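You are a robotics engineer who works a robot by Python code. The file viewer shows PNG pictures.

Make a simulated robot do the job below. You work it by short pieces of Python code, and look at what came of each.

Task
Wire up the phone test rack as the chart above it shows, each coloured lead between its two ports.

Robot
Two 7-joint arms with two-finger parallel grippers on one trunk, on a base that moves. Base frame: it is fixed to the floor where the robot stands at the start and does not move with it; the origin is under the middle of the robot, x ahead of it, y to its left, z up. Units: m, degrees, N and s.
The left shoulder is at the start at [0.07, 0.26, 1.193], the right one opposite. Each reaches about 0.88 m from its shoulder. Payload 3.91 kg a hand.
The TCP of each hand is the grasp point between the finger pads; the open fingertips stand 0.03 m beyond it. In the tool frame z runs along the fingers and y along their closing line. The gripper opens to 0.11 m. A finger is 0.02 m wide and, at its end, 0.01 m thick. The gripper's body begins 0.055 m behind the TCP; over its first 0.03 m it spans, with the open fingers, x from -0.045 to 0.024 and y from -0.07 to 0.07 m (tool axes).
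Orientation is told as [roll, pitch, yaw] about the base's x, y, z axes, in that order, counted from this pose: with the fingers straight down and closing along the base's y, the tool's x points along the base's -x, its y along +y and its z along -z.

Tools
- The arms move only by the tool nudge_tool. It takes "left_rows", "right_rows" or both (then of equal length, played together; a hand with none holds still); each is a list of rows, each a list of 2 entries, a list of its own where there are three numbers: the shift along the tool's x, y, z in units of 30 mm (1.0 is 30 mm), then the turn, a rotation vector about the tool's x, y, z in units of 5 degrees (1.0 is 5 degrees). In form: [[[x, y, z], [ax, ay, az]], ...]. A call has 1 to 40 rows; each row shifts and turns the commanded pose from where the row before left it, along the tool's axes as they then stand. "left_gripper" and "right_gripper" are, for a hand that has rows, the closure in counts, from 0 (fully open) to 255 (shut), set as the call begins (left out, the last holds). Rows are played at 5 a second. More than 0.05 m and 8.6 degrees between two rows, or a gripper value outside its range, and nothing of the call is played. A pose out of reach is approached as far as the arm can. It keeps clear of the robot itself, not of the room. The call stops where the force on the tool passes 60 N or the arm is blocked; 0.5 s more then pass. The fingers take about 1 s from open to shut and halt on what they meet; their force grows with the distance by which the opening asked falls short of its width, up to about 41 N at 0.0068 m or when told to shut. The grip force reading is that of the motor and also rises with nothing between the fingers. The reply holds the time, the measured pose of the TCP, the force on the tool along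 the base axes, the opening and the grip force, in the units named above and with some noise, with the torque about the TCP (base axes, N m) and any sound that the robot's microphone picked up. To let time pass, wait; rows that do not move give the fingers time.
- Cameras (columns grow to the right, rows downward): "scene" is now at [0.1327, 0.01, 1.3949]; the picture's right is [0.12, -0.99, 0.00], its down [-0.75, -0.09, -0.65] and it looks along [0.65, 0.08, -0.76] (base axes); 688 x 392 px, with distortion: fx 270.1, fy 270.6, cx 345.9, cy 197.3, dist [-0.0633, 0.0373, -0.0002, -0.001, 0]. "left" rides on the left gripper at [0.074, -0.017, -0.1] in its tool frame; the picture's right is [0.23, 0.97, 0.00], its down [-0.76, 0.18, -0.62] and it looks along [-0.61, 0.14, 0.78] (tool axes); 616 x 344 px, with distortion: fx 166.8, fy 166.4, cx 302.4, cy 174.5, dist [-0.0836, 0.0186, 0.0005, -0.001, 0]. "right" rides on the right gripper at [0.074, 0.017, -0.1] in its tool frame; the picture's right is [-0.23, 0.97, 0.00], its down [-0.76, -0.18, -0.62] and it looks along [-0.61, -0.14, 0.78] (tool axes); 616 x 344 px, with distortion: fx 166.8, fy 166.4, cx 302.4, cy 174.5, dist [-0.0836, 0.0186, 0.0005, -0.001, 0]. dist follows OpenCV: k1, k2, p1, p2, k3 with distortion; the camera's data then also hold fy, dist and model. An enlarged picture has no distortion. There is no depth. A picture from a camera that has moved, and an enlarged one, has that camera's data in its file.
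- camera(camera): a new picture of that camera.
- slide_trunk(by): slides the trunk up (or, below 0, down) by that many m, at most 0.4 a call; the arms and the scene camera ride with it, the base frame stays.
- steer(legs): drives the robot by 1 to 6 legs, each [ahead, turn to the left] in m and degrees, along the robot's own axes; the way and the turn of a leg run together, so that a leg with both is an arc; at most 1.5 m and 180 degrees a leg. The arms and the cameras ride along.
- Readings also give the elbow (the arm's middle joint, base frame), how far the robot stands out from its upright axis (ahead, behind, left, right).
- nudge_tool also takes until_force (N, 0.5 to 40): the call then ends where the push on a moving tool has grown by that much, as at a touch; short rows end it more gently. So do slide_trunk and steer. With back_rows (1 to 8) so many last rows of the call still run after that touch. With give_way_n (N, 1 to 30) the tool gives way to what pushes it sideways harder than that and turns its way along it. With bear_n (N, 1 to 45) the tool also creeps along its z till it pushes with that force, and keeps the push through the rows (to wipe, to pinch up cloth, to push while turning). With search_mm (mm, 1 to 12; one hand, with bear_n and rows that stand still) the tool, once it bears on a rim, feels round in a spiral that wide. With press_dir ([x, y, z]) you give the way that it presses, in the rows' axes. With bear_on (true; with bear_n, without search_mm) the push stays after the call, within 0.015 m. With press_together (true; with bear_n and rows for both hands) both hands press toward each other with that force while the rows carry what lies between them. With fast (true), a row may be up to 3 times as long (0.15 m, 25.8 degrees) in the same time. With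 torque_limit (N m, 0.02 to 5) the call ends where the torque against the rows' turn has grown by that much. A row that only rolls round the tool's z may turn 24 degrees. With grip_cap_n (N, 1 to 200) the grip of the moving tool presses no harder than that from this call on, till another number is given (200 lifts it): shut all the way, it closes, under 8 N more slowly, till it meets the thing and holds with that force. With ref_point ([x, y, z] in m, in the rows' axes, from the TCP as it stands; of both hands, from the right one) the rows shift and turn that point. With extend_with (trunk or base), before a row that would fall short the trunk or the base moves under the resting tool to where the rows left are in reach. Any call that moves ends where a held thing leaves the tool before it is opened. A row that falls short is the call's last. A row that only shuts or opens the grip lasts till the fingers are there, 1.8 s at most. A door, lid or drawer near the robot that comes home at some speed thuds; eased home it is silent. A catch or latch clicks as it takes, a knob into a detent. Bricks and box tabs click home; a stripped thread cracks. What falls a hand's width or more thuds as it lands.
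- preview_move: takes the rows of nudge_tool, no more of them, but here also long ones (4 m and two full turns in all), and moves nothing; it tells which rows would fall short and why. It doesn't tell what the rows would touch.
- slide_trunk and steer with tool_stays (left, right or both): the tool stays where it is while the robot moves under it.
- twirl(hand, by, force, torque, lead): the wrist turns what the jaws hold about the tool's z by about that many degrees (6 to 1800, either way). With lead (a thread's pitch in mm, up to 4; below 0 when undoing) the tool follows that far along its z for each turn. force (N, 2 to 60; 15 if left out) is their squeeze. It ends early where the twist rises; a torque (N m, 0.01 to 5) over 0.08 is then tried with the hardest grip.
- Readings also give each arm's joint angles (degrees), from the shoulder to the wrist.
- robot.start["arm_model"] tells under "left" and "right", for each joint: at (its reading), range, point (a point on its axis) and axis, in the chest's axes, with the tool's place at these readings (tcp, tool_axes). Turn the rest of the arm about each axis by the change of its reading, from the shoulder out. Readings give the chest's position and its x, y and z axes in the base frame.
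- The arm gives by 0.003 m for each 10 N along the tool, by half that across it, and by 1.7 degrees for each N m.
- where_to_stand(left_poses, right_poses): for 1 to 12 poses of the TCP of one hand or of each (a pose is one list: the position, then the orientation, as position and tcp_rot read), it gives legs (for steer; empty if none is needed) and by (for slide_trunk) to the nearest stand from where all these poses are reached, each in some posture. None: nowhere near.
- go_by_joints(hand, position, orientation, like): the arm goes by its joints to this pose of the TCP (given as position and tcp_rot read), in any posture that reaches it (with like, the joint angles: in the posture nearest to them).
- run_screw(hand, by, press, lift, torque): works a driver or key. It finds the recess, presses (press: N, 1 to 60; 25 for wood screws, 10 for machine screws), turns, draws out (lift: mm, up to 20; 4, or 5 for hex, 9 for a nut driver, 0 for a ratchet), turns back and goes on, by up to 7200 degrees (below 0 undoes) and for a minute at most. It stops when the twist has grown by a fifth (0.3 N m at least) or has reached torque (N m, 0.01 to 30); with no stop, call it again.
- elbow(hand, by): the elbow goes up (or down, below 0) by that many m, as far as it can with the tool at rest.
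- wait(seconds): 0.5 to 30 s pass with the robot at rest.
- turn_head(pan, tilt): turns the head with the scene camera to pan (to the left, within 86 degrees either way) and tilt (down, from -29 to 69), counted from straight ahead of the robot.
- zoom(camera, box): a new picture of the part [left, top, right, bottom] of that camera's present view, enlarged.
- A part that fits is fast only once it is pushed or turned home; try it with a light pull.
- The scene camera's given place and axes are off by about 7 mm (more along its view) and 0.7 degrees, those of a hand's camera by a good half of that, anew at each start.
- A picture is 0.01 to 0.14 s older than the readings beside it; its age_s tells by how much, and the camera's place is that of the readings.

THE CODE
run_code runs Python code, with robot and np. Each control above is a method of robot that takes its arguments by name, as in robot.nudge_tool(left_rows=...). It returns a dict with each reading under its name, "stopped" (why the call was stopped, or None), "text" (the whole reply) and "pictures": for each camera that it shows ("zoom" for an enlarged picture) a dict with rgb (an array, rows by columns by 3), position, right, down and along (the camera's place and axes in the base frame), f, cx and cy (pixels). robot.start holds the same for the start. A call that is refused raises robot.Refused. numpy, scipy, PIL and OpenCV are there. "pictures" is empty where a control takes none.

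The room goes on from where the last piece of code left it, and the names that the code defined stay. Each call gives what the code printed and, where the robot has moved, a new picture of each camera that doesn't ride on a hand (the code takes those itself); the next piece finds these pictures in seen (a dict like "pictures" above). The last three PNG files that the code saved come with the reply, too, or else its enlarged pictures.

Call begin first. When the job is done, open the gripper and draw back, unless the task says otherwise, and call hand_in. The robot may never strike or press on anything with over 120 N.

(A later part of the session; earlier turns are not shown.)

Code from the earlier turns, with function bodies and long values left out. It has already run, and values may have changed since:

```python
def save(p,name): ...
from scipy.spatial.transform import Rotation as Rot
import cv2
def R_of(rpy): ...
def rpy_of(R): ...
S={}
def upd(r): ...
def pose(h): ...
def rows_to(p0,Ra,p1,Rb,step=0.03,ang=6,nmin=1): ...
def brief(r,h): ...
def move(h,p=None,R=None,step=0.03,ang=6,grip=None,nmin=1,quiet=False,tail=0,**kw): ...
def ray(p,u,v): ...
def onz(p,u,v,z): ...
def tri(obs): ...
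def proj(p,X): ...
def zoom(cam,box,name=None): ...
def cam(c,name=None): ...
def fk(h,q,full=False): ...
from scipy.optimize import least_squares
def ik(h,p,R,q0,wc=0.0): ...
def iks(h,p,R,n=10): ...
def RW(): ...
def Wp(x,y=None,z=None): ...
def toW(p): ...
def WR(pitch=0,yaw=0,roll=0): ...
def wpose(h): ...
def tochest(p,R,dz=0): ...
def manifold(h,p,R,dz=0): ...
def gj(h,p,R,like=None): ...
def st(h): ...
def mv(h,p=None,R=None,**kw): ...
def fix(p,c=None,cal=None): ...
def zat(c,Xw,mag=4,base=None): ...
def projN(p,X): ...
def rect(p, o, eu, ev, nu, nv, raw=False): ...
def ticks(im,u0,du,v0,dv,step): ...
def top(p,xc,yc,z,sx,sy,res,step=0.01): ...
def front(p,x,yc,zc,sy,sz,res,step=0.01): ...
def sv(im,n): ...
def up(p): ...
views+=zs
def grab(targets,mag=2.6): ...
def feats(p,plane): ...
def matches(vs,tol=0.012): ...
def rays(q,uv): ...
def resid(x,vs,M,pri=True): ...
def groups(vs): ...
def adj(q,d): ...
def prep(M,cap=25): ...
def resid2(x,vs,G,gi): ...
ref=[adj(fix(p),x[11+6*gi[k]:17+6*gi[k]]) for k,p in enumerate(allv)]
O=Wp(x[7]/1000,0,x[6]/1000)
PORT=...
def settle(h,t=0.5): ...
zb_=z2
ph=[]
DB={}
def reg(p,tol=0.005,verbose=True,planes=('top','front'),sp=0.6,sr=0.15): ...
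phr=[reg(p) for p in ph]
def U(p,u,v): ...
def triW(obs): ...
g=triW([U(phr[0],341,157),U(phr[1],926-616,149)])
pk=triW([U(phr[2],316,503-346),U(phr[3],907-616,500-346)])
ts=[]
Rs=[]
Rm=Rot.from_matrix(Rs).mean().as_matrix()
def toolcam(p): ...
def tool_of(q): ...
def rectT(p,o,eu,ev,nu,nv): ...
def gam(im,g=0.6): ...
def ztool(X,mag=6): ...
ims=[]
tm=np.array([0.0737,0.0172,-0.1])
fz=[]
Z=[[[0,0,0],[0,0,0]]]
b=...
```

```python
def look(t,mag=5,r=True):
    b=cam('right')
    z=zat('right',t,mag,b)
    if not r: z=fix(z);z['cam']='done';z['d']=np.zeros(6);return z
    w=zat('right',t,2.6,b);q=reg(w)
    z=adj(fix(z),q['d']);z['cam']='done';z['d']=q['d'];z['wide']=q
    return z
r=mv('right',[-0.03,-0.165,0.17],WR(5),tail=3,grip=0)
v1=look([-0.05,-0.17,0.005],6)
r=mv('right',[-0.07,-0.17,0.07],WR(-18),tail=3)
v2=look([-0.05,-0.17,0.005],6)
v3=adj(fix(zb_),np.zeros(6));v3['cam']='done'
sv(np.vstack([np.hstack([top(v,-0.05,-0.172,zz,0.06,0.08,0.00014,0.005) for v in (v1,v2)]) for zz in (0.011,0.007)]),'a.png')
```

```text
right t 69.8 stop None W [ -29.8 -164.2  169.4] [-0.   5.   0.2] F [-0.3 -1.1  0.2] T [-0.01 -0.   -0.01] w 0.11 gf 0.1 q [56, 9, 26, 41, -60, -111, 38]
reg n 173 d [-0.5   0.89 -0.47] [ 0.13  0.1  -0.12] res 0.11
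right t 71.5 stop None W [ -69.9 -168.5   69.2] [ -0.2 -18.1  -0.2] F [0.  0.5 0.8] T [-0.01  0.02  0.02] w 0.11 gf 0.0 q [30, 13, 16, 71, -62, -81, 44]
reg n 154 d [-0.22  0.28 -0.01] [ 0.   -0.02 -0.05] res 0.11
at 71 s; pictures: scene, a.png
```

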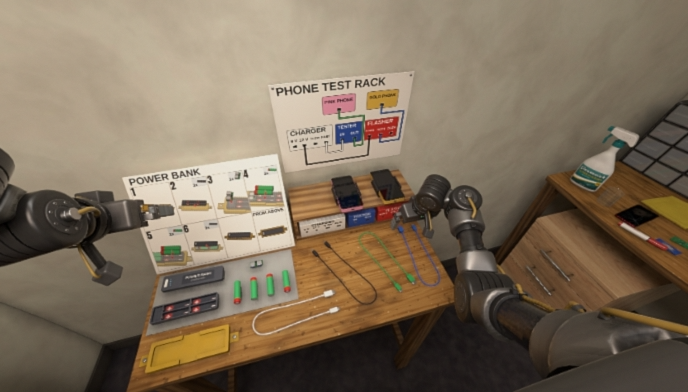

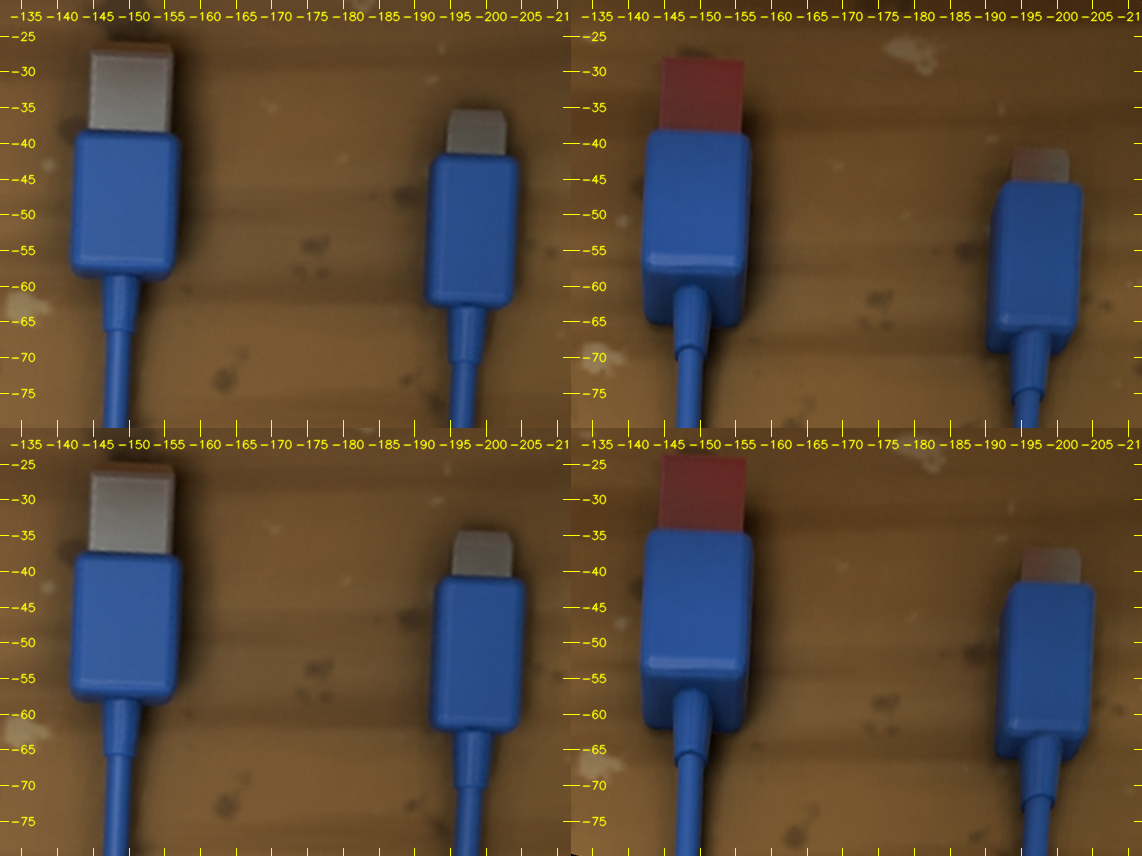

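```python
FC=np.array([-0.0105,0,0.0272]);RC=np.array([0.0095,0,0.0272])
def cnt(w): return int(round(255*(1-w/0.11)))
def Rw(pitch,yaw,roll=0): return R_of([roll,pitch,yaw])   # tool axes in W
def pick_pose(front_xy,yaw,pitch=-18,back=0.003,clear=0.0008):
    R=Rw(pitch,yaw);d=np.array([np.cos(np.radians(yaw)),np.sin(np.radians(yaw)),0])
    p=np.r_[front_xy,0]-d*back-R@FC
    p[2]=clear-(R@RC)[2]
    return p,R
def toolW(q):
    p,R=tool_of(q);return toW(p),RW().T@R
def showT(p,R): print('  tool W',(p*1000).round(2),rpy_of(R).round(2))
def rel(h,cur,tgt,step=0.02,ang=5,grip=None,nmin=1,tail=2,**kw):
    rows=rows_to(cur[0],cur[1],tgt[0],tgt[1],step,ang,nmin)+Z*tail
    a={h+'_rows':rows}
    if grip is not None: a[h+'_gripper']=int(grip)
    r=upd(robot.nudge_tool(**a,**kw));st(h);return r
def here(t=None,mag=2.6):
    b=cam('right')
    if t is None:
        p,R=pose('right');t=toW(p+R@np.array([-0.01,0,0.03]))
    q=reg(zat('right',t,mag,b));c=toolW(q);showT(*c)
    return c,q,b
def near(q,b,t,mag=6):
    z=adj(fix(zat('right',t,mag,b)),q['d']);z['cam']='done';z['d']=q['d'];return z
PK=pick_pose([-0.0382,-0.1499],-1.5);showT(*PK)
cur=toolW(v2);showT(*cur)
rel('right',cur,(PK[0]+[0,0,0.016],PK[1]),grip=cnt(0.028),tail=4)
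cur,q,b=here()
z=near(q,b,[-0.045,-0.15,0.01]);sv(np.vstack([up(q),up(z)]),'a.png')
```

```text
tool W [ -59.58 -149.34   29.6 ] [  0.  -18.   -1.5]
  tool W [ -68.72 -168.39   70.68] [ -0.21 -18.11  -0.23]
right t 72.7 stop None W [ -60.3 -150.5   44. ] [ -0.2 -17.9  -1.5] F [-1.1 -0.5  0.1] T [-0.03  0.01 -0.03] w 0.028 gf 0.0 q [30, 14, 7, 67, -52, -75, 44]
reg n 96 d [0.32 0.67 0.72] [ 0.04 -0.08 -0.11] res 0.19
  tool W [ -59.27 -150.89   45.53] [ -0.19 -17.89  -1.54]
at 73 s; pictures: scene, a.png
```

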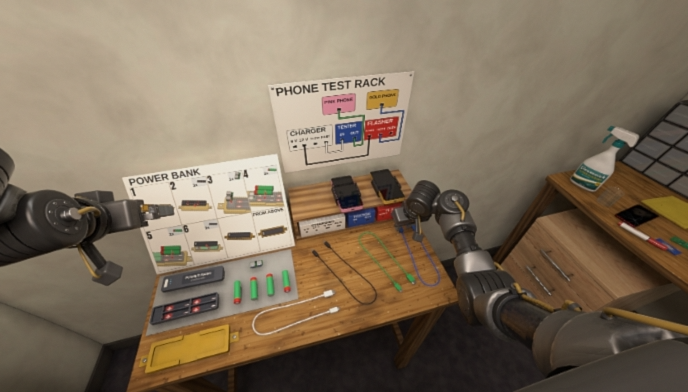

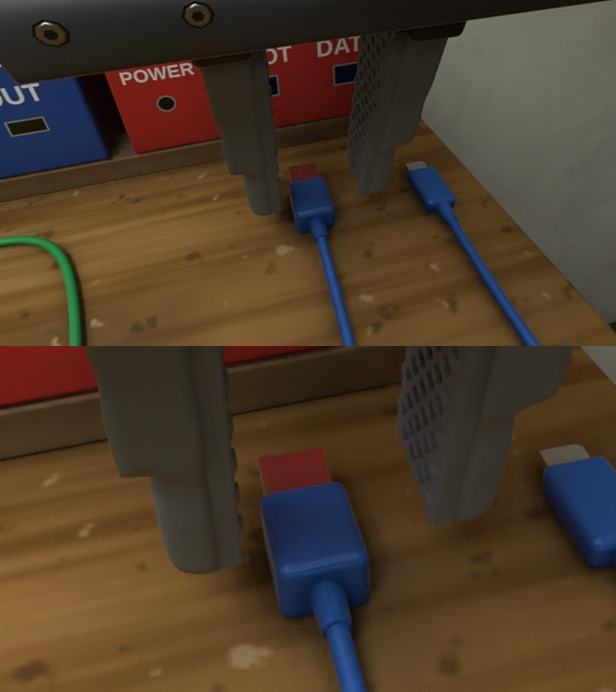

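```python
rel('right',cur,(PK[0]+[0,0,0.003],PK[1]),tail=2)
cur,q,b=here()
rel('right',cur,(PK[0]+[0,0,-0.004],PK[1]),step=0.0007,tail=0,until_force=3)
cur,q,b=here()
print('rear corner z',(cur[0]+cur[1]@RC)*1000)
z=near(q,b,[-0.045,-0.15,0.01]);sv(np.vstack([up(q),up(z)]),'a.png')
```

```text
right t 73.4 stop None W [ -61.1 -149.4   30.8] [  0.3 -18.   -1.7] F [-0.9  0.6  0.1] T [ 0.02  0.01 -0.01] w 0.028 gf 0.0 q [29, 15, 4, 66, -49, -72, 42]
reg n 56 d [-0.43  0.22 -0.03] [ 0.03 -0.05 -0.04] res 0.25
  tool W [ -59.78 -149.87   31.34] [  0.34 -17.84  -1.66]
right t 75.7 stop stopped in row 9 (right hand): the force on the tool changed by as much as was asked; the commanded pose now lies on the row's line, as far along as the tool got W [ -59.9 -150.2   29.4] [  0.2 -18.1  -1.6] F [ 1.4 -0.1  1. ] T [0.04 0.   0.02] w 0.0277 gf 0.1 q [29, 15, 4, 65, -49, -72, 42]
   >> stopped in row 9 (right hand): the force on the tool changed by as much as was asked; the commanded pose now lies on the row's line, as far along as the tool got
reg n 54 d [ 0.69 -0.51 -0.1 ] [-0.08 -0.07 -0.06] res 0.17
  tool W [ -60.17 -150.01   29.33] [  0.2  -18.08  -1.64]
rear corner z [ -60.7612 -149.8956    0.5265]
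at 76 s; pictures: scene, a.png
```

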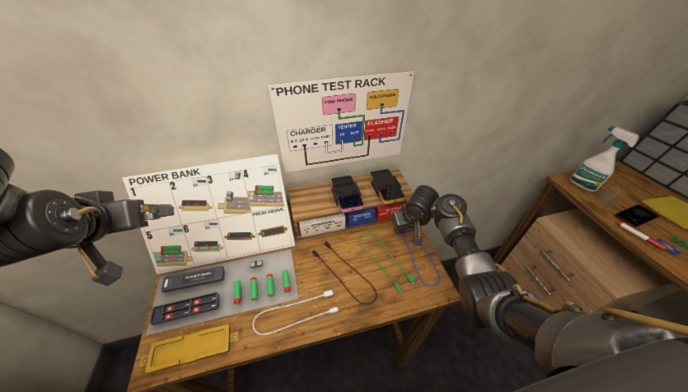

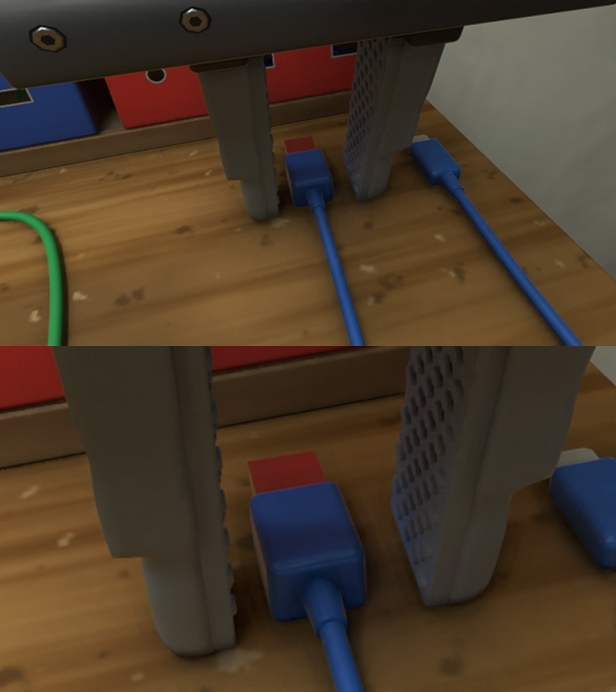

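```python
rel('right',cur,(cur[0]+[0.0003,0.0004,0.0007],cur[1]),tail=1)
upd(robot.nudge_tool(right_rows=Z*6,right_gripper=255));st('right')
cur,q,b=here()
zg=near(q,b,[-0.045,-0.15,0.01]);gcur=cur
sv(np.vstack([up(zg)]),'a.png')
sv(top(zg,-0.045,-0.15,0.0095,0.05,0.05,0.0001,0.005),'b.png')
```

```text
right t 76.1 stop None W [ -60.7 -150.5   29.2] [  0.2 -18.1  -1.6] F [1.3 1.6 0.4] T [0.03 0.   0.02] w 0.0278 gf 0.3 q [29, 15, 4, 66, -49, -72, 42]
right t 77.9 stop None W [ -60.6 -150.3   29.2] [  0.1 -18.2  -1.1] F [ 0.1 -0.2  1. ] T [ 0.03  0.   -0.02] w 0.0136 gf 41.5 q [29, 15, 4, 65, -49, -72, 42]
reg n 55 d [-0.63 -0.3  -0.66] [ 0.04  0.02 -0.05] res 0.18
  tool W [ -60.81 -149.89   29.29] [  0.17 -18.04  -1.13]
at 78 s; pictures: scene, a.png, b.png
```

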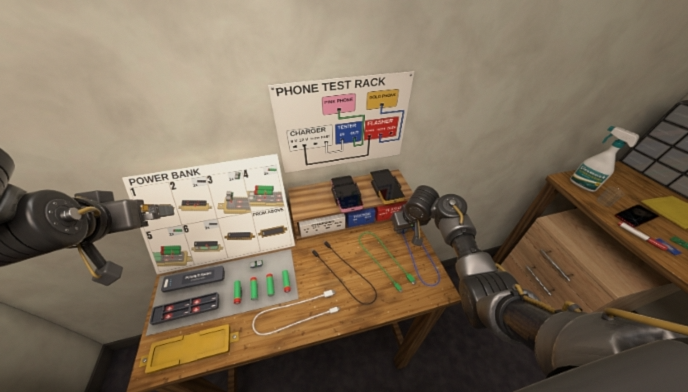

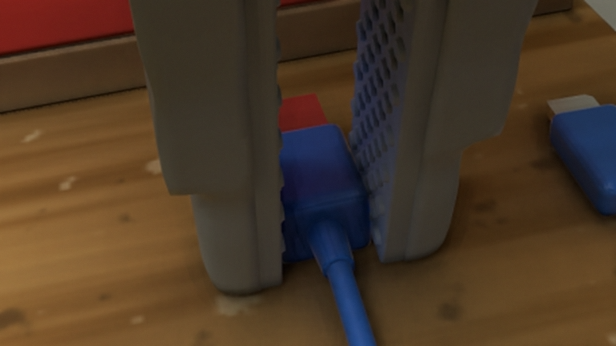

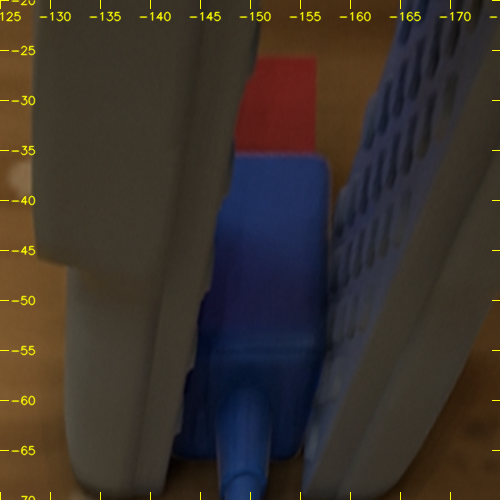

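```python
def inhand(g,tipW,pitch_extra=0):
    # plug frame (x fwd,y left,z up) in the tool frame, tip centre as origin
    p,R=g;yv=R[:,1];xv=np.cross(yv,[0,0,1]);xv/=np.linalg.norm(xv);zv=np.cross(xv,yv)
    t=R.T@(np.array(tipW)-p);t[1]=0
    return t,R.T@np.c_[xv,yv,zv]
def tool_for(H,tipW,yaw=0,pitch=0,roll=0):
    Rp=Rot.from_euler('xyz',[roll,pitch,yaw],degrees=True).as_matrix()
    R=Rp@H[1].T;return np.array(tipW)-R@H[0],R
def tip_of(H,c): return c[0]+c[1]@H[0]
DIM={'B':dict(L=.020,W=.0145,H=.011,l=.0128,w=.0117,h=.008)}
def boxpts(x0,x1,w,h): return np.array([[x,y,z] for x in(x0,x1) for y in(-w/2,w/2) for z in(-h/2,h/2)])
EDG=[(0,1),(0,2),(1,3),(2,3),(4,5),(4,6),(5,7),(6,7),(0,4),(1,5),(2,6),(3,7)]
def overlay(z,H,D,scale=2,extra=None):
    im=cv2.resize(gam(z['rgb'],0.75),None,fx=scale,fy=scale,interpolation=cv2.INTER_CUBIC)
    c=toolcam(dict(z))
    for P,col in((boxpts(-D['l'],0,D['w'],D['h']),(255,255,0)),(boxpts(-D['l']-D['L'],-D['l'],D['W'],D['H']),(0,255,255))):
        u,v=projN(c,P@H[1].T+H[0]);uv=(np.c_[u,v]+0.5)*scale-0.5
        for a,b_ in EDG: cv2.line(im,tuple((uv[a]*16).astype(int).tolist()),tuple((uv[b_]*16).astype(int).tolist()),col,1,cv2.LINE_AA,4)
    return np.ascontiguousarray(im[::-1,::-1])
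def crop_tool(im,z,X,scale=2,hw=260,hh=260):
    u,v=proj(toolcam(dict(z)),X);u=im.shape[1]-u*scale;v=im.shape[0]-v*scale
    return cv2.getRectSubPix(im,(2*hw,2*hh),(float(u),float(v)))
H=inhand(gcur,[-0.0247,-0.15,0.0055]);D=DIM['B'];print(H)
T=tool_for(H,np.array(PORT['BOOT'])+[-0.012,0,0])
rel('right',cur,(np.r_[cur[0][:2],T[0][2]],cur[1]),step=0.008,tail=1)
cur,q,b=here()
T=tool_for(H,np.array(PORT['BOOT'])+[-0.008,0,0])
rel('right',cur,T,step=0.005,tail=3)
cur,q,b=here();print('tip',tip_of(H,cur)*1000)
z=near(q,b,tip_of(H,cur)+[-0.01,0,0])
mid=H[0]-H[1][:,0]*0.012
sv(np.hstack([crop_tool(overlay(zz,H,D),zz,mid) for zz in(zg,z)]),'a.png');sv(up(q),'b.png')
```

```text
(array([-0.027 ,  0.    ,  0.0338]), array([[-0.9509, -0.    , -0.3097],
       [ 0.    ,  1.    ,  0.    ],
       [ 0.3097,  0.    , -0.9509]]))
right t 79.1 stop None W [ -63.2 -150.4   57.3] [  0.1 -18.2  -1.1] F [ 1.   0.1 -0.8] T [ 0.01 -0.01  0.  ] w 0.0136 gf 40.9 q [30, 13, 11, 69, -56, -78, 44]
reg n 139 d [-0.59 -0.04 -0.59] [-0.    0.05 -0.05] res 0.18
  tool W [ -61.82 -149.77   58.45] [  0.2  -17.97  -1.21]
right t 80.6 stop None W [ -42.6 -141.7   61.5] [ -0.4 -18.3   0. ] F [-0.4 -0.7 -0.4] T [-0.01 -0.03  0.01] w 0.0136 gf 41.0 q [32, 14, 6, 66, -52, -76, 43]
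reg n 112 d [ 0.55 -0.4   0.01] [ 0.01 -0.03 -0.22] res 0.17
  tool W [ -43.09 -142.23   61.82] [ -0.47 -18.35  -0.03]
tip [  -6.855  -142.5301   38.2228]
at 81 s; pictures: scene, a.png, b.png
```

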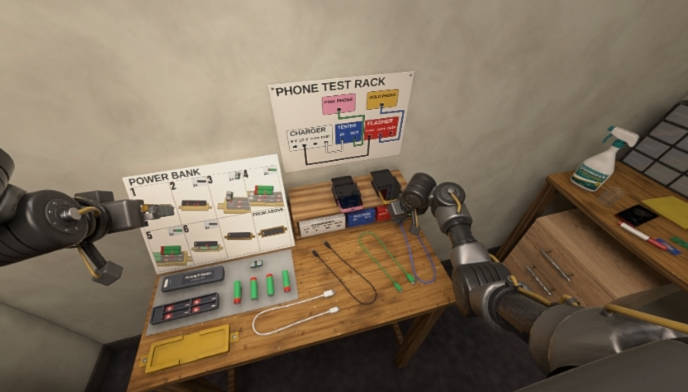

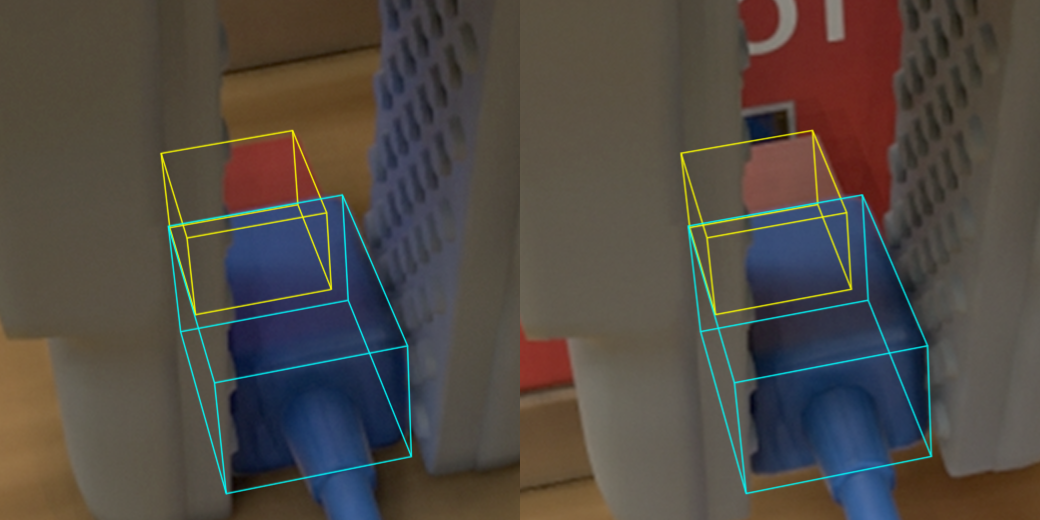

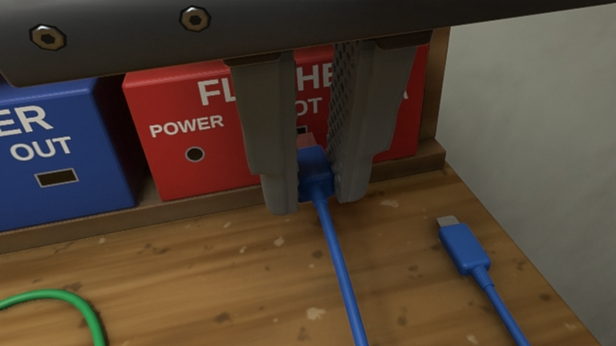

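```python
def servo(H,tipW,n=5,tol=0.00035,gain=0.9,yaw=0,pitch=0):
    global cur,q,b
    T=tool_for(H,tipW,yaw,pitch)
    for i in range(n):
        e=np.array(tipW)-tip_of(H,cur);ae=np.degrees(np.linalg.norm(Rot.from_matrix(T[1]@cur[1].T).as_rotvec()))
        if np.abs(e[1:]).max()<tol and abs(e[0])<0.0012 and ae<0.7: break
        Rn=T[1] if ae>0.5 else cur[1]
        pn=tip_of(H,cur)+e*(gain if np.linalg.norm(e)<0.004 else 1)-Rn@H[0]
        rel('right',cur,(pn,Rn),step=0.005,tail=2)
        cur,q,b=here();print('   TIP err',((tip_of(H,cur)-tipW)*1000).round(2))
servo(H,np.array(PORT['BOOT'])+[-0.004,0,0])
z=near(q,b,tip_of(H,cur)+[-0.01,0,0])
sv(crop_tool(overlay(z,H,D),z,mid),'a.png')
```

```text
right t 81.3 stop None W [ -40.1 -140.1   58.4] [  0.2 -17.9  -0.1] F [-0.1  0.5 -0.8] T [0.01 0.03 0.  ] w 0.0136 gf 41.6 q [33, 14, 6, 64, -52, -75, 42]
reg n 128 d [-0.45  0.36 -0.21] [ 0.06  0.11 -0.02] res 0.16
  tool W [ -39.92 -141.01   58.35] [  0.25 -17.94  -0.2 ]
   TIP err [ 0.15  0.11 -1.3 ]
right t 82.0 stop None W [ -40.4 -140.8   58.5] [  0.2 -17.9  -0.1] F [ 0.1  0.7 -1. ] T [ 0.    0.02 -0.01] w 0.0136 gf 40.6 q [33, 14, 6, 64, -52, -76, 42]
reg n 120 d [-0.72 -0.52  0.2 ] [ 0.03  0.09 -0.04] res 0.17
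  tool W [ -40.68 -140.64   60.32] [  0.16 -17.9   -0.22]
   TIP err [-0.63  0.42  0.63]
right t 82.7 stop None W [ -40.  -140.9   59.1] [  0.3 -17.8  -0.1] F [-0.1  0.4  0.2] T [-0.01 -0.   -0.02] w 0.0136 gf 40.8 q [33, 14, 6, 64, -52, -76, 42]
reg n 104 d [-0.1   0.27  0.21] [ 0.09 -0.01 -0.09] res 0.15
  tool W [ -39.58 -140.83   59.97] [  0.2  -17.87  -0.2 ]
   TIP err [0.46 0.26 0.27]
at 83 s; pictures: scene, a.png
```

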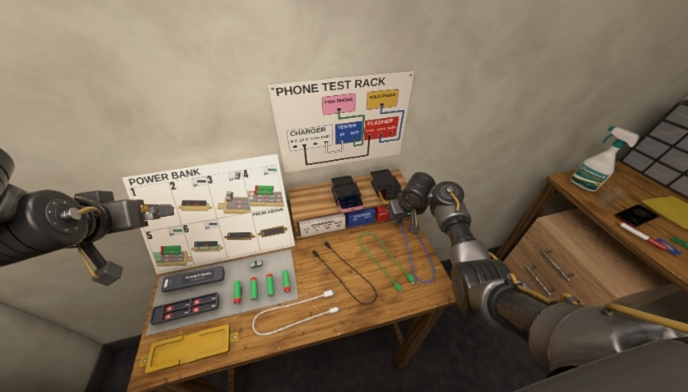

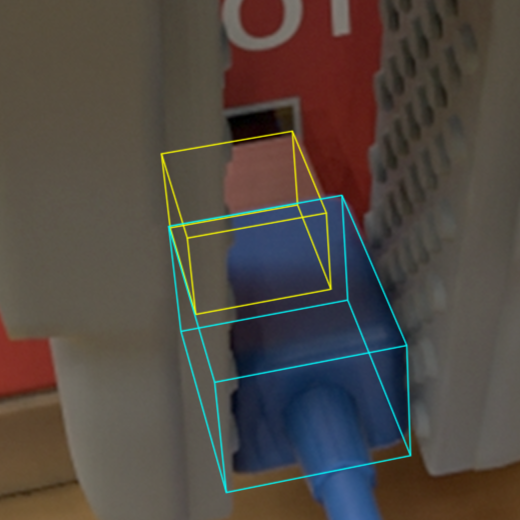

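```python
def push(dx,F,step=0.001,dy=0,dz=0,**kw):
    global cur,q,b
    r=rel('right',cur,(cur[0]+[dx,dy,dz],cur[1]),step=step,tail=0,until_force=F,**kw)
    cur,q,b=here();print('   TIP',(tip_of(H,cur)*1000).round(2));return r
def view(name='a.png'):
    z=near(q,b,tip_of(H,cur)+[-0.01,0,0]);mid=H[0]-H[1][:,0]*0.012
    raw=np.ascontiguousarray(cv2.resize(gam(z['rgb'],0.75),None,fx=2,fy=2,interpolation=cv2.INTER_CUBIC)[::-1,::-1])
    sv(np.hstack([crop_tool(overlay(z,H,D),z,mid),crop_tool(raw,z,mid)]),name);return z
r=push(0.012,6);z=view()
```

```text
right t 85.4 stop None W [ -29.5 -140.3   58. ] [  0.2 -17.6  -0.1] F [-3.5 -0.2 -1.8] T [-0.02  0.15  0.  ] w 0.0136 gf 40.9 q [35, 14, 4, 60, -49, -74, 41]
reg n 96 d [-0.32  0.86  0.44] [ 0.06  0.02 -0.1 ] res 0.19
  tool W [ -28.94 -140.64   59.29] [  0.19 -17.52  -0.1 ]
   TIP [   6.96 -140.59   35.17]
at 85 s; pictures: scene, a.png
```

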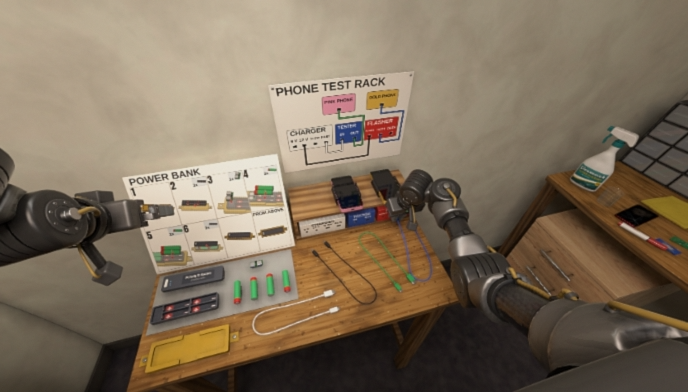

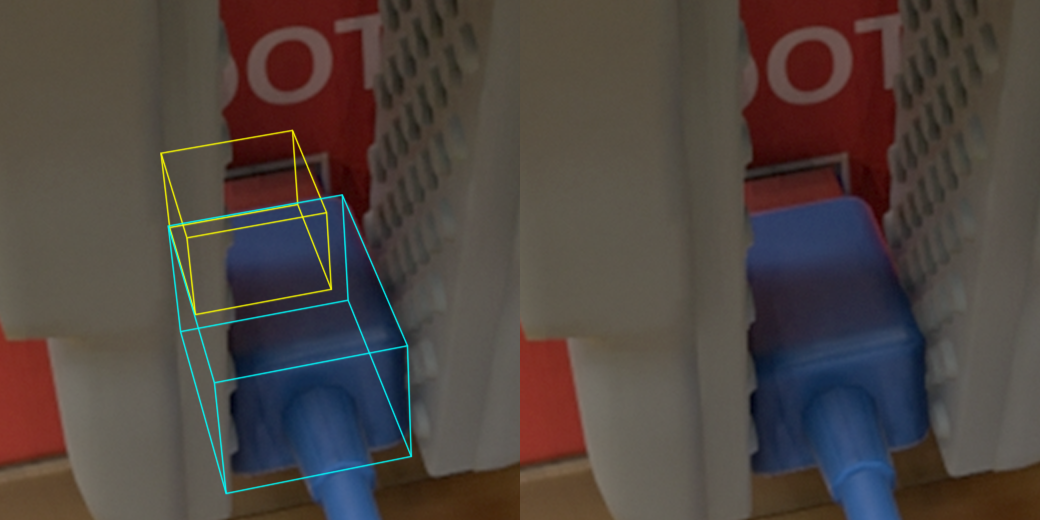

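```python
r=push(0.012,16,step=0.0007);z=view()
upd(robot.wait(seconds=0.5));st('right')
```

```text
right t 89.3 stop None W [ -21.7 -141.    58.9] [  0.1 -17.4   0. ] F [-15.7   1.3   2.1] T [-0.01  0.28  0.  ] w 0.0136 gf 41.0 q [37, 14, 2, 57, -47, -73, 40]
   >> heard: snap
reg n 88 d [0.36 0.86 0.58] [ 0.2  -0.02 -0.04] res 0.2
  tool W [ -22.46 -140.61   59.34] [  0.09 -17.29  -0.11]
   TIP [  13.33 -140.62   35.08]
right t 89.8 stop None W [ -21.7 -141.    58.9] [  0.1 -17.2   0. ] F [-15.8   0.6   1.9] T [0.02 0.29 0.05] w 0.0136 gf 41.0 q [37, 14, 2, 57, -48, -73, 40]
at 90 s; pictures: scene, a.png
```

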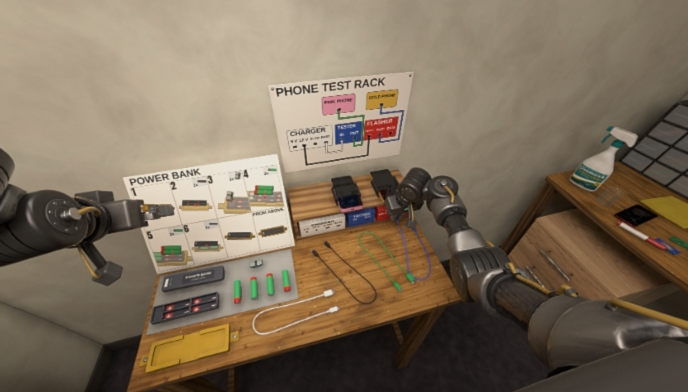

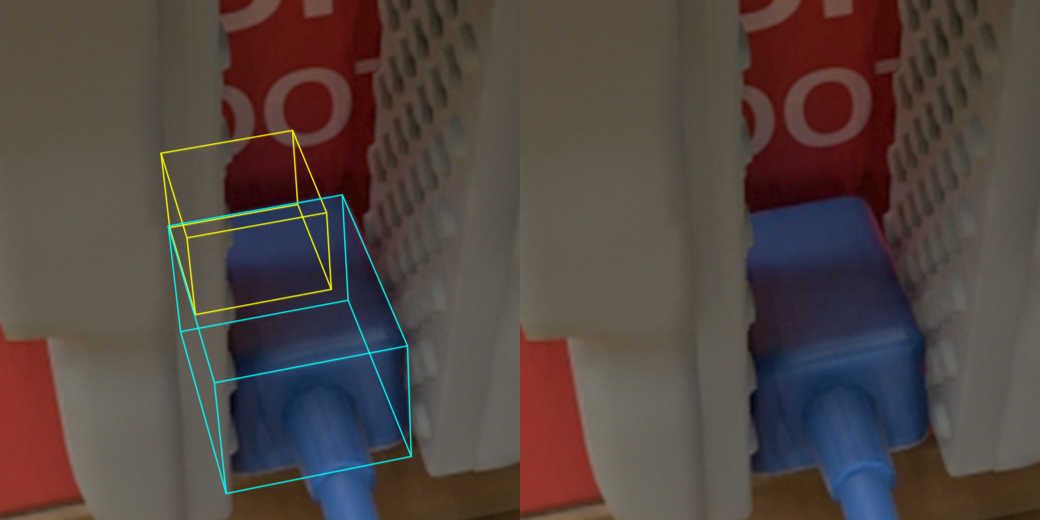

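```python
def shift(d,n=1,tail=2,grip=None,**kw):
    R=RW().T@pose('right')[1]
    return rel('right',(np.zeros(3),R),(np.array(d,float),R),step=1,nmin=n,tail=tail,grip=grip,**kw)
def Fw(): return RW().T@np.array(S['right_wrist_force'])
shift([-0.0035,0,0],3,tail=3)
shift([-0.0015,0,0],2,tail=3)
cur,q,b=here();print('   TIP',(tip_of(H,cur)*1000).round(2))
```

```text
right t 91.0 stop None W [ -21.8 -141.    58.8] [  0.1 -17.4  -0.2] F [-8.1 -0.2  0.5] T [-0.03  0.18  0.03] w 0.0136 gf 40.8 q [37, 14, 2, 58, -48, -73, 40]
right t 92.1 stop None W [ -21.9 -140.9   58.7] [  0.2 -17.7  -0.1] F [-4.8  0.3  0.7] T [-0.02  0.11  0.  ] w 0.0136 gf 40.7 q [36, 14, 3, 59, -48, -73, 40]
reg n 88 d [-0.07  0.08 -1.01] [ 0.07  0.13 -0.15] res 0.18
  tool W [ -22.62 -140.52   59.26] [  0.1  -17.59  -0.2 ]
   TIP [  13.3  -140.59   35.18]
at 92 s; pictures: scene, 179_zoom.png
```

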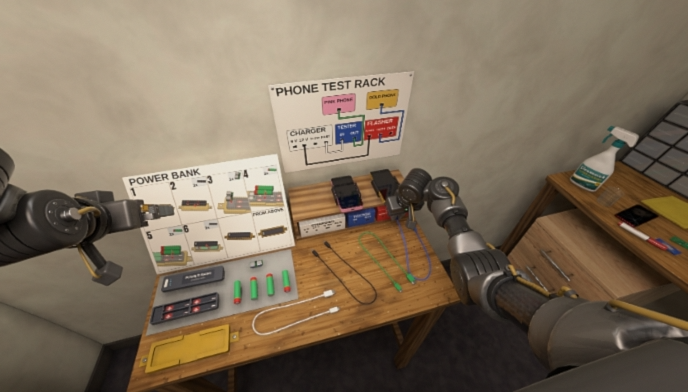

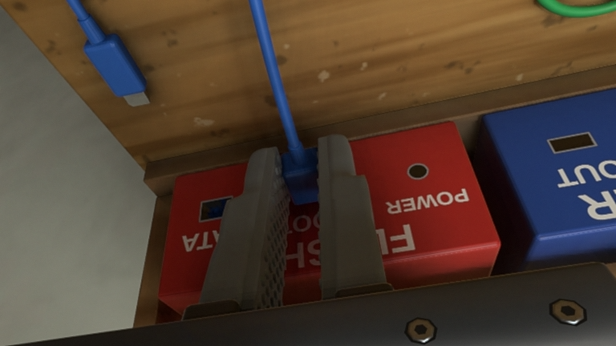

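```python
shift([-0.003,0,0],3,tail=3)
cur,q,b=here();print('   TIP',(tip_of(H,cur)*1000).round(2))
shift([0.0007,0,0],1,tail=1)
upd(robot.nudge_tool(right_rows=Z*5,right_gripper=cnt(0.026)));st('right')
shift([-0.02,0,0.03],3,tail=2)
r=mv('right',[-0.07,-0.17,0.085],WR(-18),tail=3,grip=cnt(0.05))
v=look([-0.03,-0.165,0.02],4);sv(up(v),'a.png')
v2=look([-0.05,-0.195,0.005],6)
sv(top(v2,-0.05,-0.195,0.0065,0.06,0.06,0.0001,0.005),'b.png')
```

```text
right t 93.4 stop None W [ -22.1 -141.    58.5] [  0.2 -18.1  -0.3] F [ 1.3 -1.   0.5] T [-0.04 -0.09 -0.01] w 0.0136 gf 41.3 q [36, 14, 3, 59, -48, -73, 40]
reg n 98 d [ 0.87 -0.22 -0.22] [ 0.01 -0.   -0.05] res 0.2
  tool W [ -22.85 -140.58   59.02] [  0.19 -18.03  -0.23]
   TIP [  13.26 -140.61   35.22]
right t 93.9 stop None W [ -22.1 -140.9   58.5] [  0.2 -18.1  -0.3] F [ 3.8 -1.4  0. ] T [-0.   -0.11 -0.03] w 0.0136 gf 41.1 q [36, 14, 3, 59, -48, -73, 40]
right t 95.3 stop None W [ -25.2 -140.6   59.3] [  0.2 -18.1  -0.3] F [-0.4  0.6 -0.2] T [-0.    0.03 -0.02] w 0.0256 gf 0.0 q [36, 14, 3, 60, -48, -73, 40]
right t 96.4 stop None W [ -44.1 -138.4   88.5] [  0.2 -18.1  -0.3] F [-0.1 -0.7  0.1] T [-0.03 -0.    0.03] w 0.0256 gf 0.1 q [34, 11, 14, 68, -59, -83, 44]
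right t 97.5 stop None W [ -68.5 -171.8   84.8] [ -0.2 -17.6   0.5] F [0.1 0.1 0.4] T [-0.01 -0.    0.01] w 0.0496 gf 0.2 q [32, 10, 22, 71, -66, -86, 42]
reg n 195 d [ 0.49  0.7  -0.15] [-0.   -0.01 -0.13] res 0.11
reg n 155 d [ 0.34  0.43 -0.22] [ 0.04 -0.06 -0.07] res 0.11
at 98 s; pictures: scene, a.png, b.png
```

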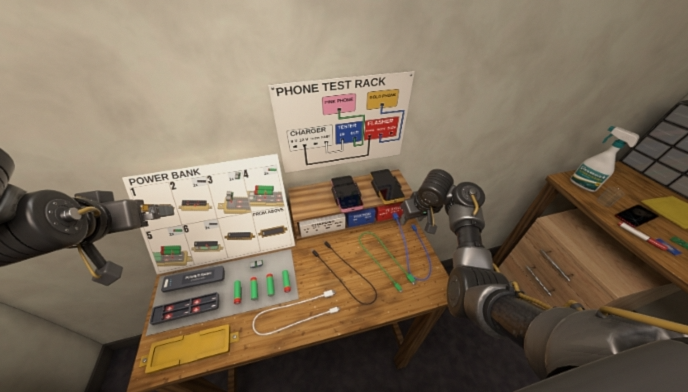

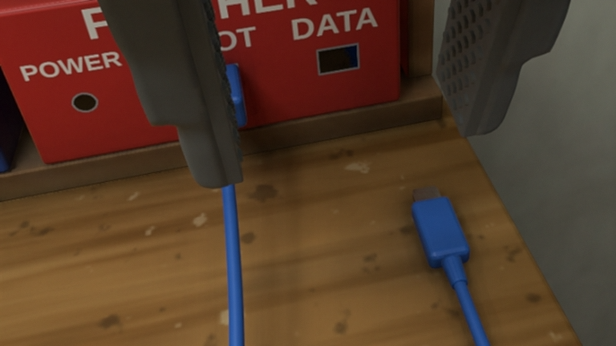

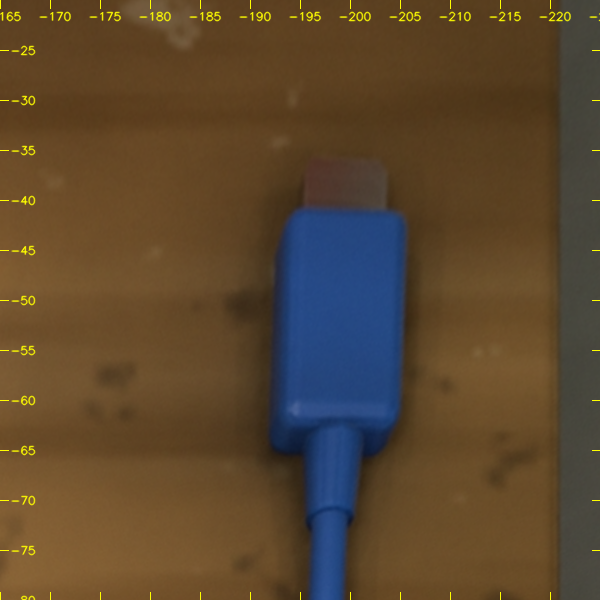

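```python
r=mv('right',[-0.14,-0.06,0.17],WR(0),tail=3,grip=0)
b=cam('right');b['cam']='right'
ov=b
sv(top(b,-0.15,0.05,0.003,0.40,0.62,0.0006,0.05),'a.png')
vg=look([-0.235,-0.08,0.004],4)
sv(top(vg,-0.235,-0.08,0.007,0.08,0.11,0.00015,0.01),'b.png')
```

```text
right t 101.8 stop None W [-139.4  -61.8  171.2] [ 0.1 -0.3  0. ] F [-0.8  0.4 -1.7] T [ 0.01 -0.01 -0.03] w 0.1096 gf 0.1 q [84, 34, -96, 90, -80, -6, 146]
reg n 137 d [-0.49 -0.04  0.24] [ 0.08  0.05 -0.08] res 0.11
at 102 s; pictures: scene, a.png, b.png
```

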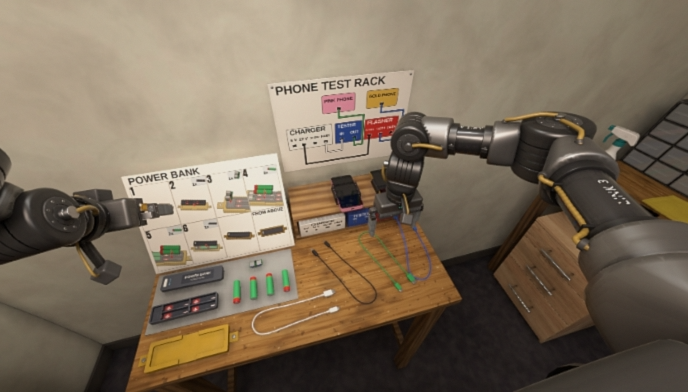

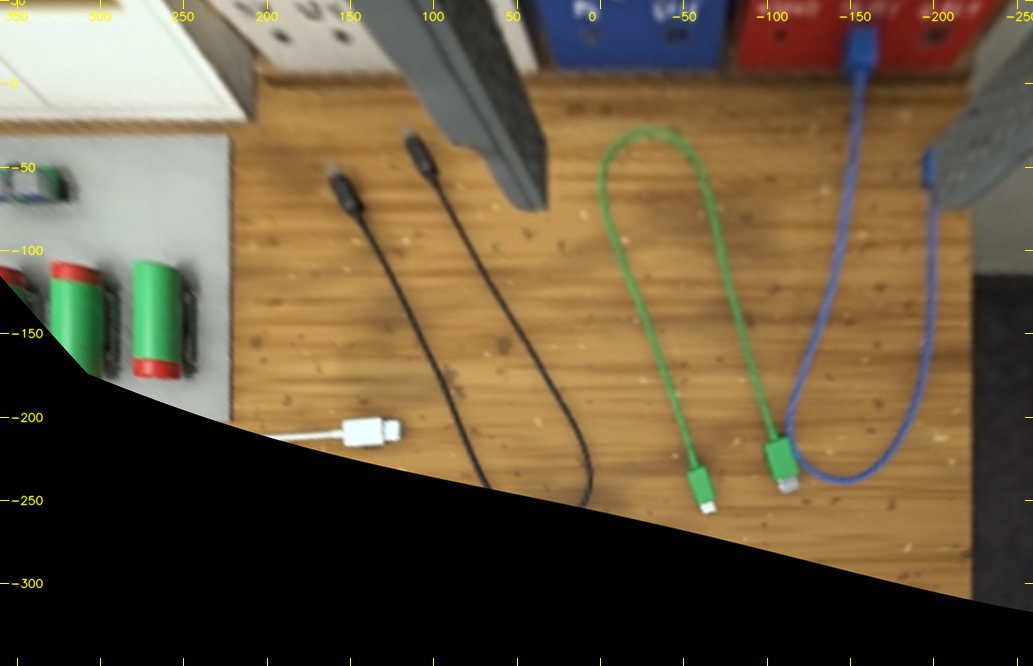

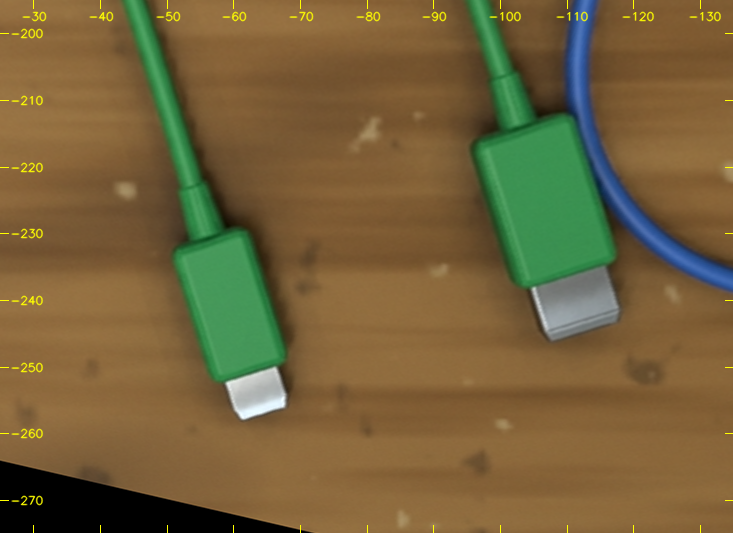

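```python
PK=pick_pose([-0.145,-0.0815],16,pitch=-5,back=0,clear=0.0012)
r=mv('right',PK[0]+[0,0,0.03],RW()@PK[1],tail=3,grip=cnt(0.018))
cur,q,b=here([-0.16,-0.085,0])
sv(np.hstack([top(q,-0.17,-0.09,0.002,0.12,0.12,0.00025,0.01)]),'a.png');sv(up(q),'b.png')
```

```text
right t 103.2 stop None W [-160.   -82.9   58.5] [-0.2 -4.8 15.7] F [ 0.6 -0.1  0.3] T [ 0.01 -0.04 -0.01] w 0.0179 gf 0.1 q [73, 37, -105, 87, -60, -15, 123]
reg n 150 d [-0.44 -1.67 -0.19] [ 0.04 -0.08 -0.09] res 0.11
  tool W [-159.94  -82.8    59.93] [-0.06 -4.8  15.73]
at 103 s; pictures: scene, a.png, b.png
```

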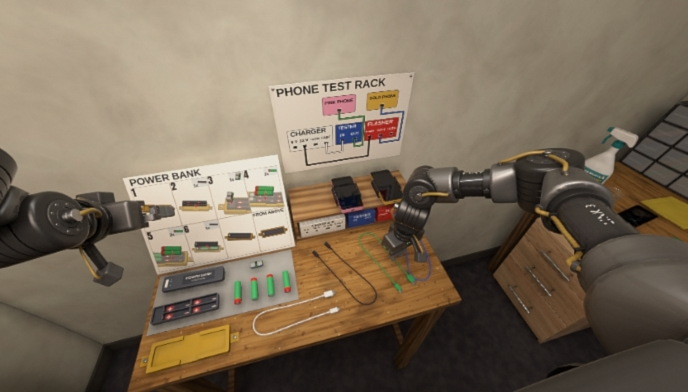

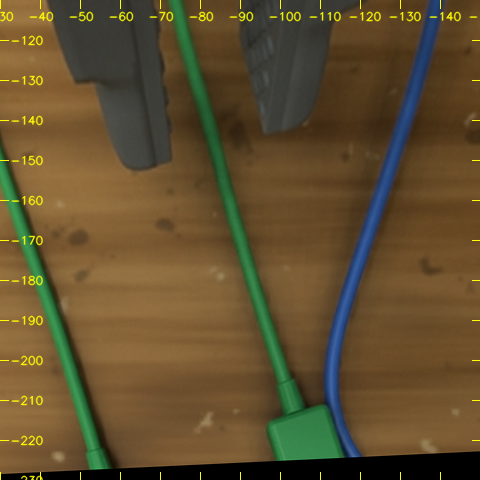

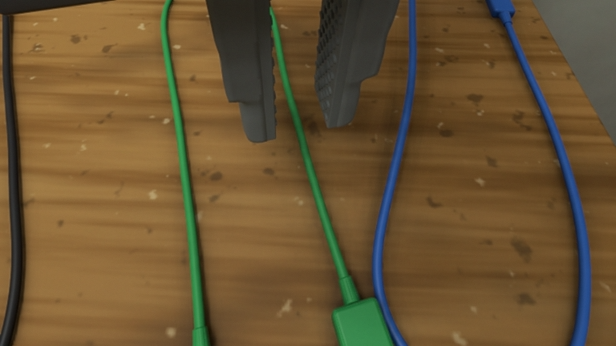

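```python
PK=pick_pose([-0.145,-0.0825],16,pitch=-5,back=0,clear=0.0010)
rel('right',cur,(PK[0]+[0,0,0.004],PK[1]),step=0.008,tail=2)
cur,q,b=here([-0.16,-0.085,0])
rel('right',cur,PK,step=0.001,tail=1,until_force=3)
upd(robot.nudge_tool(right_rows=Z*5,right_gripper=252));st('right')
shift([0,0,0.002],1,tail=0)
shift([0.038,0.015,0],8,tail=2)
cur,q,b=here([-0.16,-0.085,0])
b['cam']='right';sv(top(b,-0.15,-0.07,0.003,0.28,0.3,0.0005,0.02),'a.png');sv(up(q),'b.png')
```

```text
right t 104.5 stop None W [-156.8  -86.4   31.8] [ 0.1 -5.5 16.2] F [ 0.2 -0.2  0.2] T [-0.04 -0.    0.02] w 0.0179 gf 0.0 q [70, 36, -105, 83, -56, -15, 119]
reg n 105 d [-0.57 -1.26 -0.04] [ 0.03 -0.03 -0.11] res 0.12
  tool W [-156.55  -87.15   32.05] [ 0.17 -5.32 16.21]
right t 105.7 stop None W [-156.6  -84.6   28.4] [-0.  -4.8 15.7] F [-0.4 -0.3  0. ] T [-0.01 -0.04  0.01] w 0.0179 gf 0.1 q [70, 36, -105, 82, -57, -15, 119]
right t 107.3 stop None W [-156.5  -84.8   28.3] [ 0.1 -4.8 15.7] F [ 0.8 -0.   0.2] T [ 0.    0.02 -0.01] w 0.0024 gf 41.6 q [70, 36, -105, 82, -57, -15, 119]
right t 107.9 stop None W [-158.4  -84.1   30. ] [-0.  -4.8 15.7] F [ 1.   0.7 -0.6] T [ 0.01 -0.02  0.01] w 0.0024 gf 41.4 q [70, 36, -105, 82, -57, -15, 120]
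right t 110.2 stop None W [-117.4  -71.    31.4] [ 0.1 -4.8 15.7] F [ 0.  -0.1  0.9] T [-0.01  0.02 -0.03] w 0.0024 gf 41.2 q [71, 30, -104, 72, -58, -10, 116]
reg n 62 d [-0.36 -0.48 -0.16] [ 0.03  0.03 -0.06] res 0.13
  tool W [-118.45  -70.34   32.24] [-0.02 -4.66 15.69]
at 110 s; pictures: scene, a.png, b.png
```

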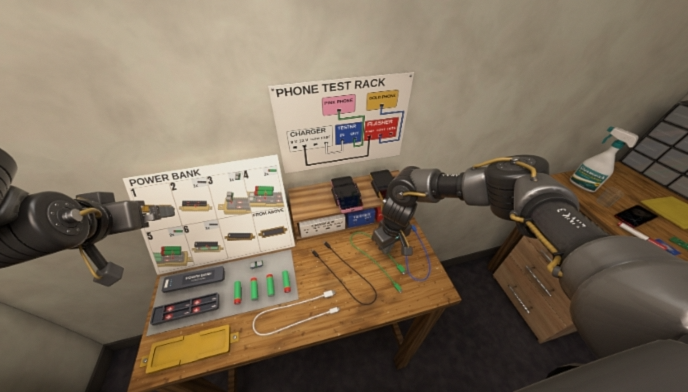

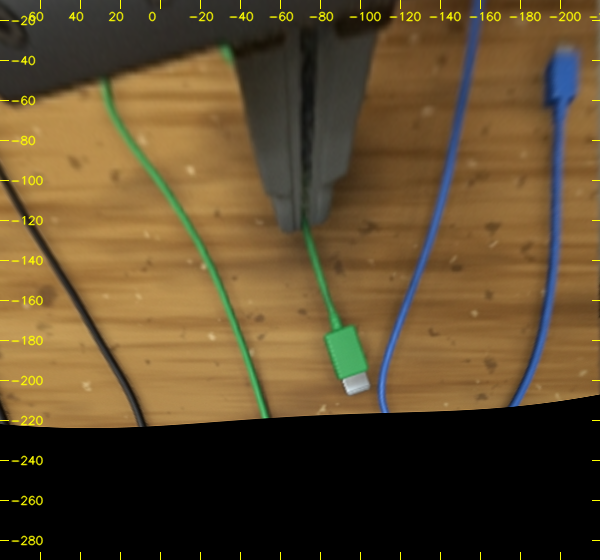

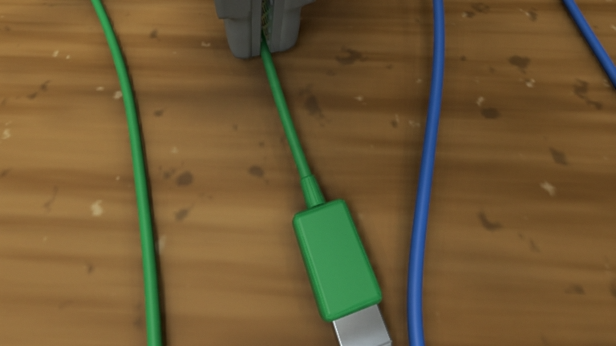

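```python
rel('right',cur,(cur[0]+[0.008,0.010,0],Rw(-5,4)),step=0.003,ang=3,tail=2)
shift([0,0,-0.002],1,tail=0)
upd(robot.nudge_tool(right_rows=Z*4,right_gripper=cnt(0.018)))
shift([0,0,0.03],2,tail=0)
r=mv('right',[-0.10,-0.08,0.16],WR(0,0),tail=3,grip=0)
def overview(name='a.png',xc=-0.15,yc=0.0,sx=0.36,sy=0.5):
    b=cam('right');b['cam']='right';sv(top(b,xc,yc,0.003,sx,sy,0.0006,0.05),name)
overview()
vg=look([-0.18,-0.07,0.004],5)
sv(top(vg,-0.18,-0.075,0.0075,0.07,0.09,0.00012,0.005),'b.png')
```

```text
right t 111.7 stop None W [-110.8  -58.7   30.1] [ 0.1 -5.   3.9] F [ 0.4 -0.4  0.6] T [ 0.01  0.03 -0.01] w 0.0024 gf 41.1 q [69, 28, -101, 69, -60, -12, 126]
right t 112.2 stop None W [-110.2  -59.7   28.1] [ 0. -5.  4.] F [-0.7 -0.2  0.4] T [ 0.01 -0.02  0.  ] w 0.0024 gf 40.9 q [69, 28, -101, 69, -60, -12, 126]
right t 114.6 stop None W [-110.6  -62.    58.6] [ 0. -5.  4.] F [-0.1 -0.  -0.1] T [-0.03  0.01 -0.01] w 0.0184 gf 0.0 q [73, 30, -102, 74, -63, -12, 130]
right t 116.1 stop None W [-100.6  -77.2  160.3] [ 0.1 -0.1  0.1] F [-0.1 -0.4  0. ] T [0.01 0.01 0.  ] w 0.11 gf 0.1 q [85, 31, -103, 77, -73, 0, 137]
reg n 191 d [-1.27 -1.25  0.73] [-0.02  0.12 -0.05] res 0.14
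at 116 s; pictures: scene, a.png, b.png
```

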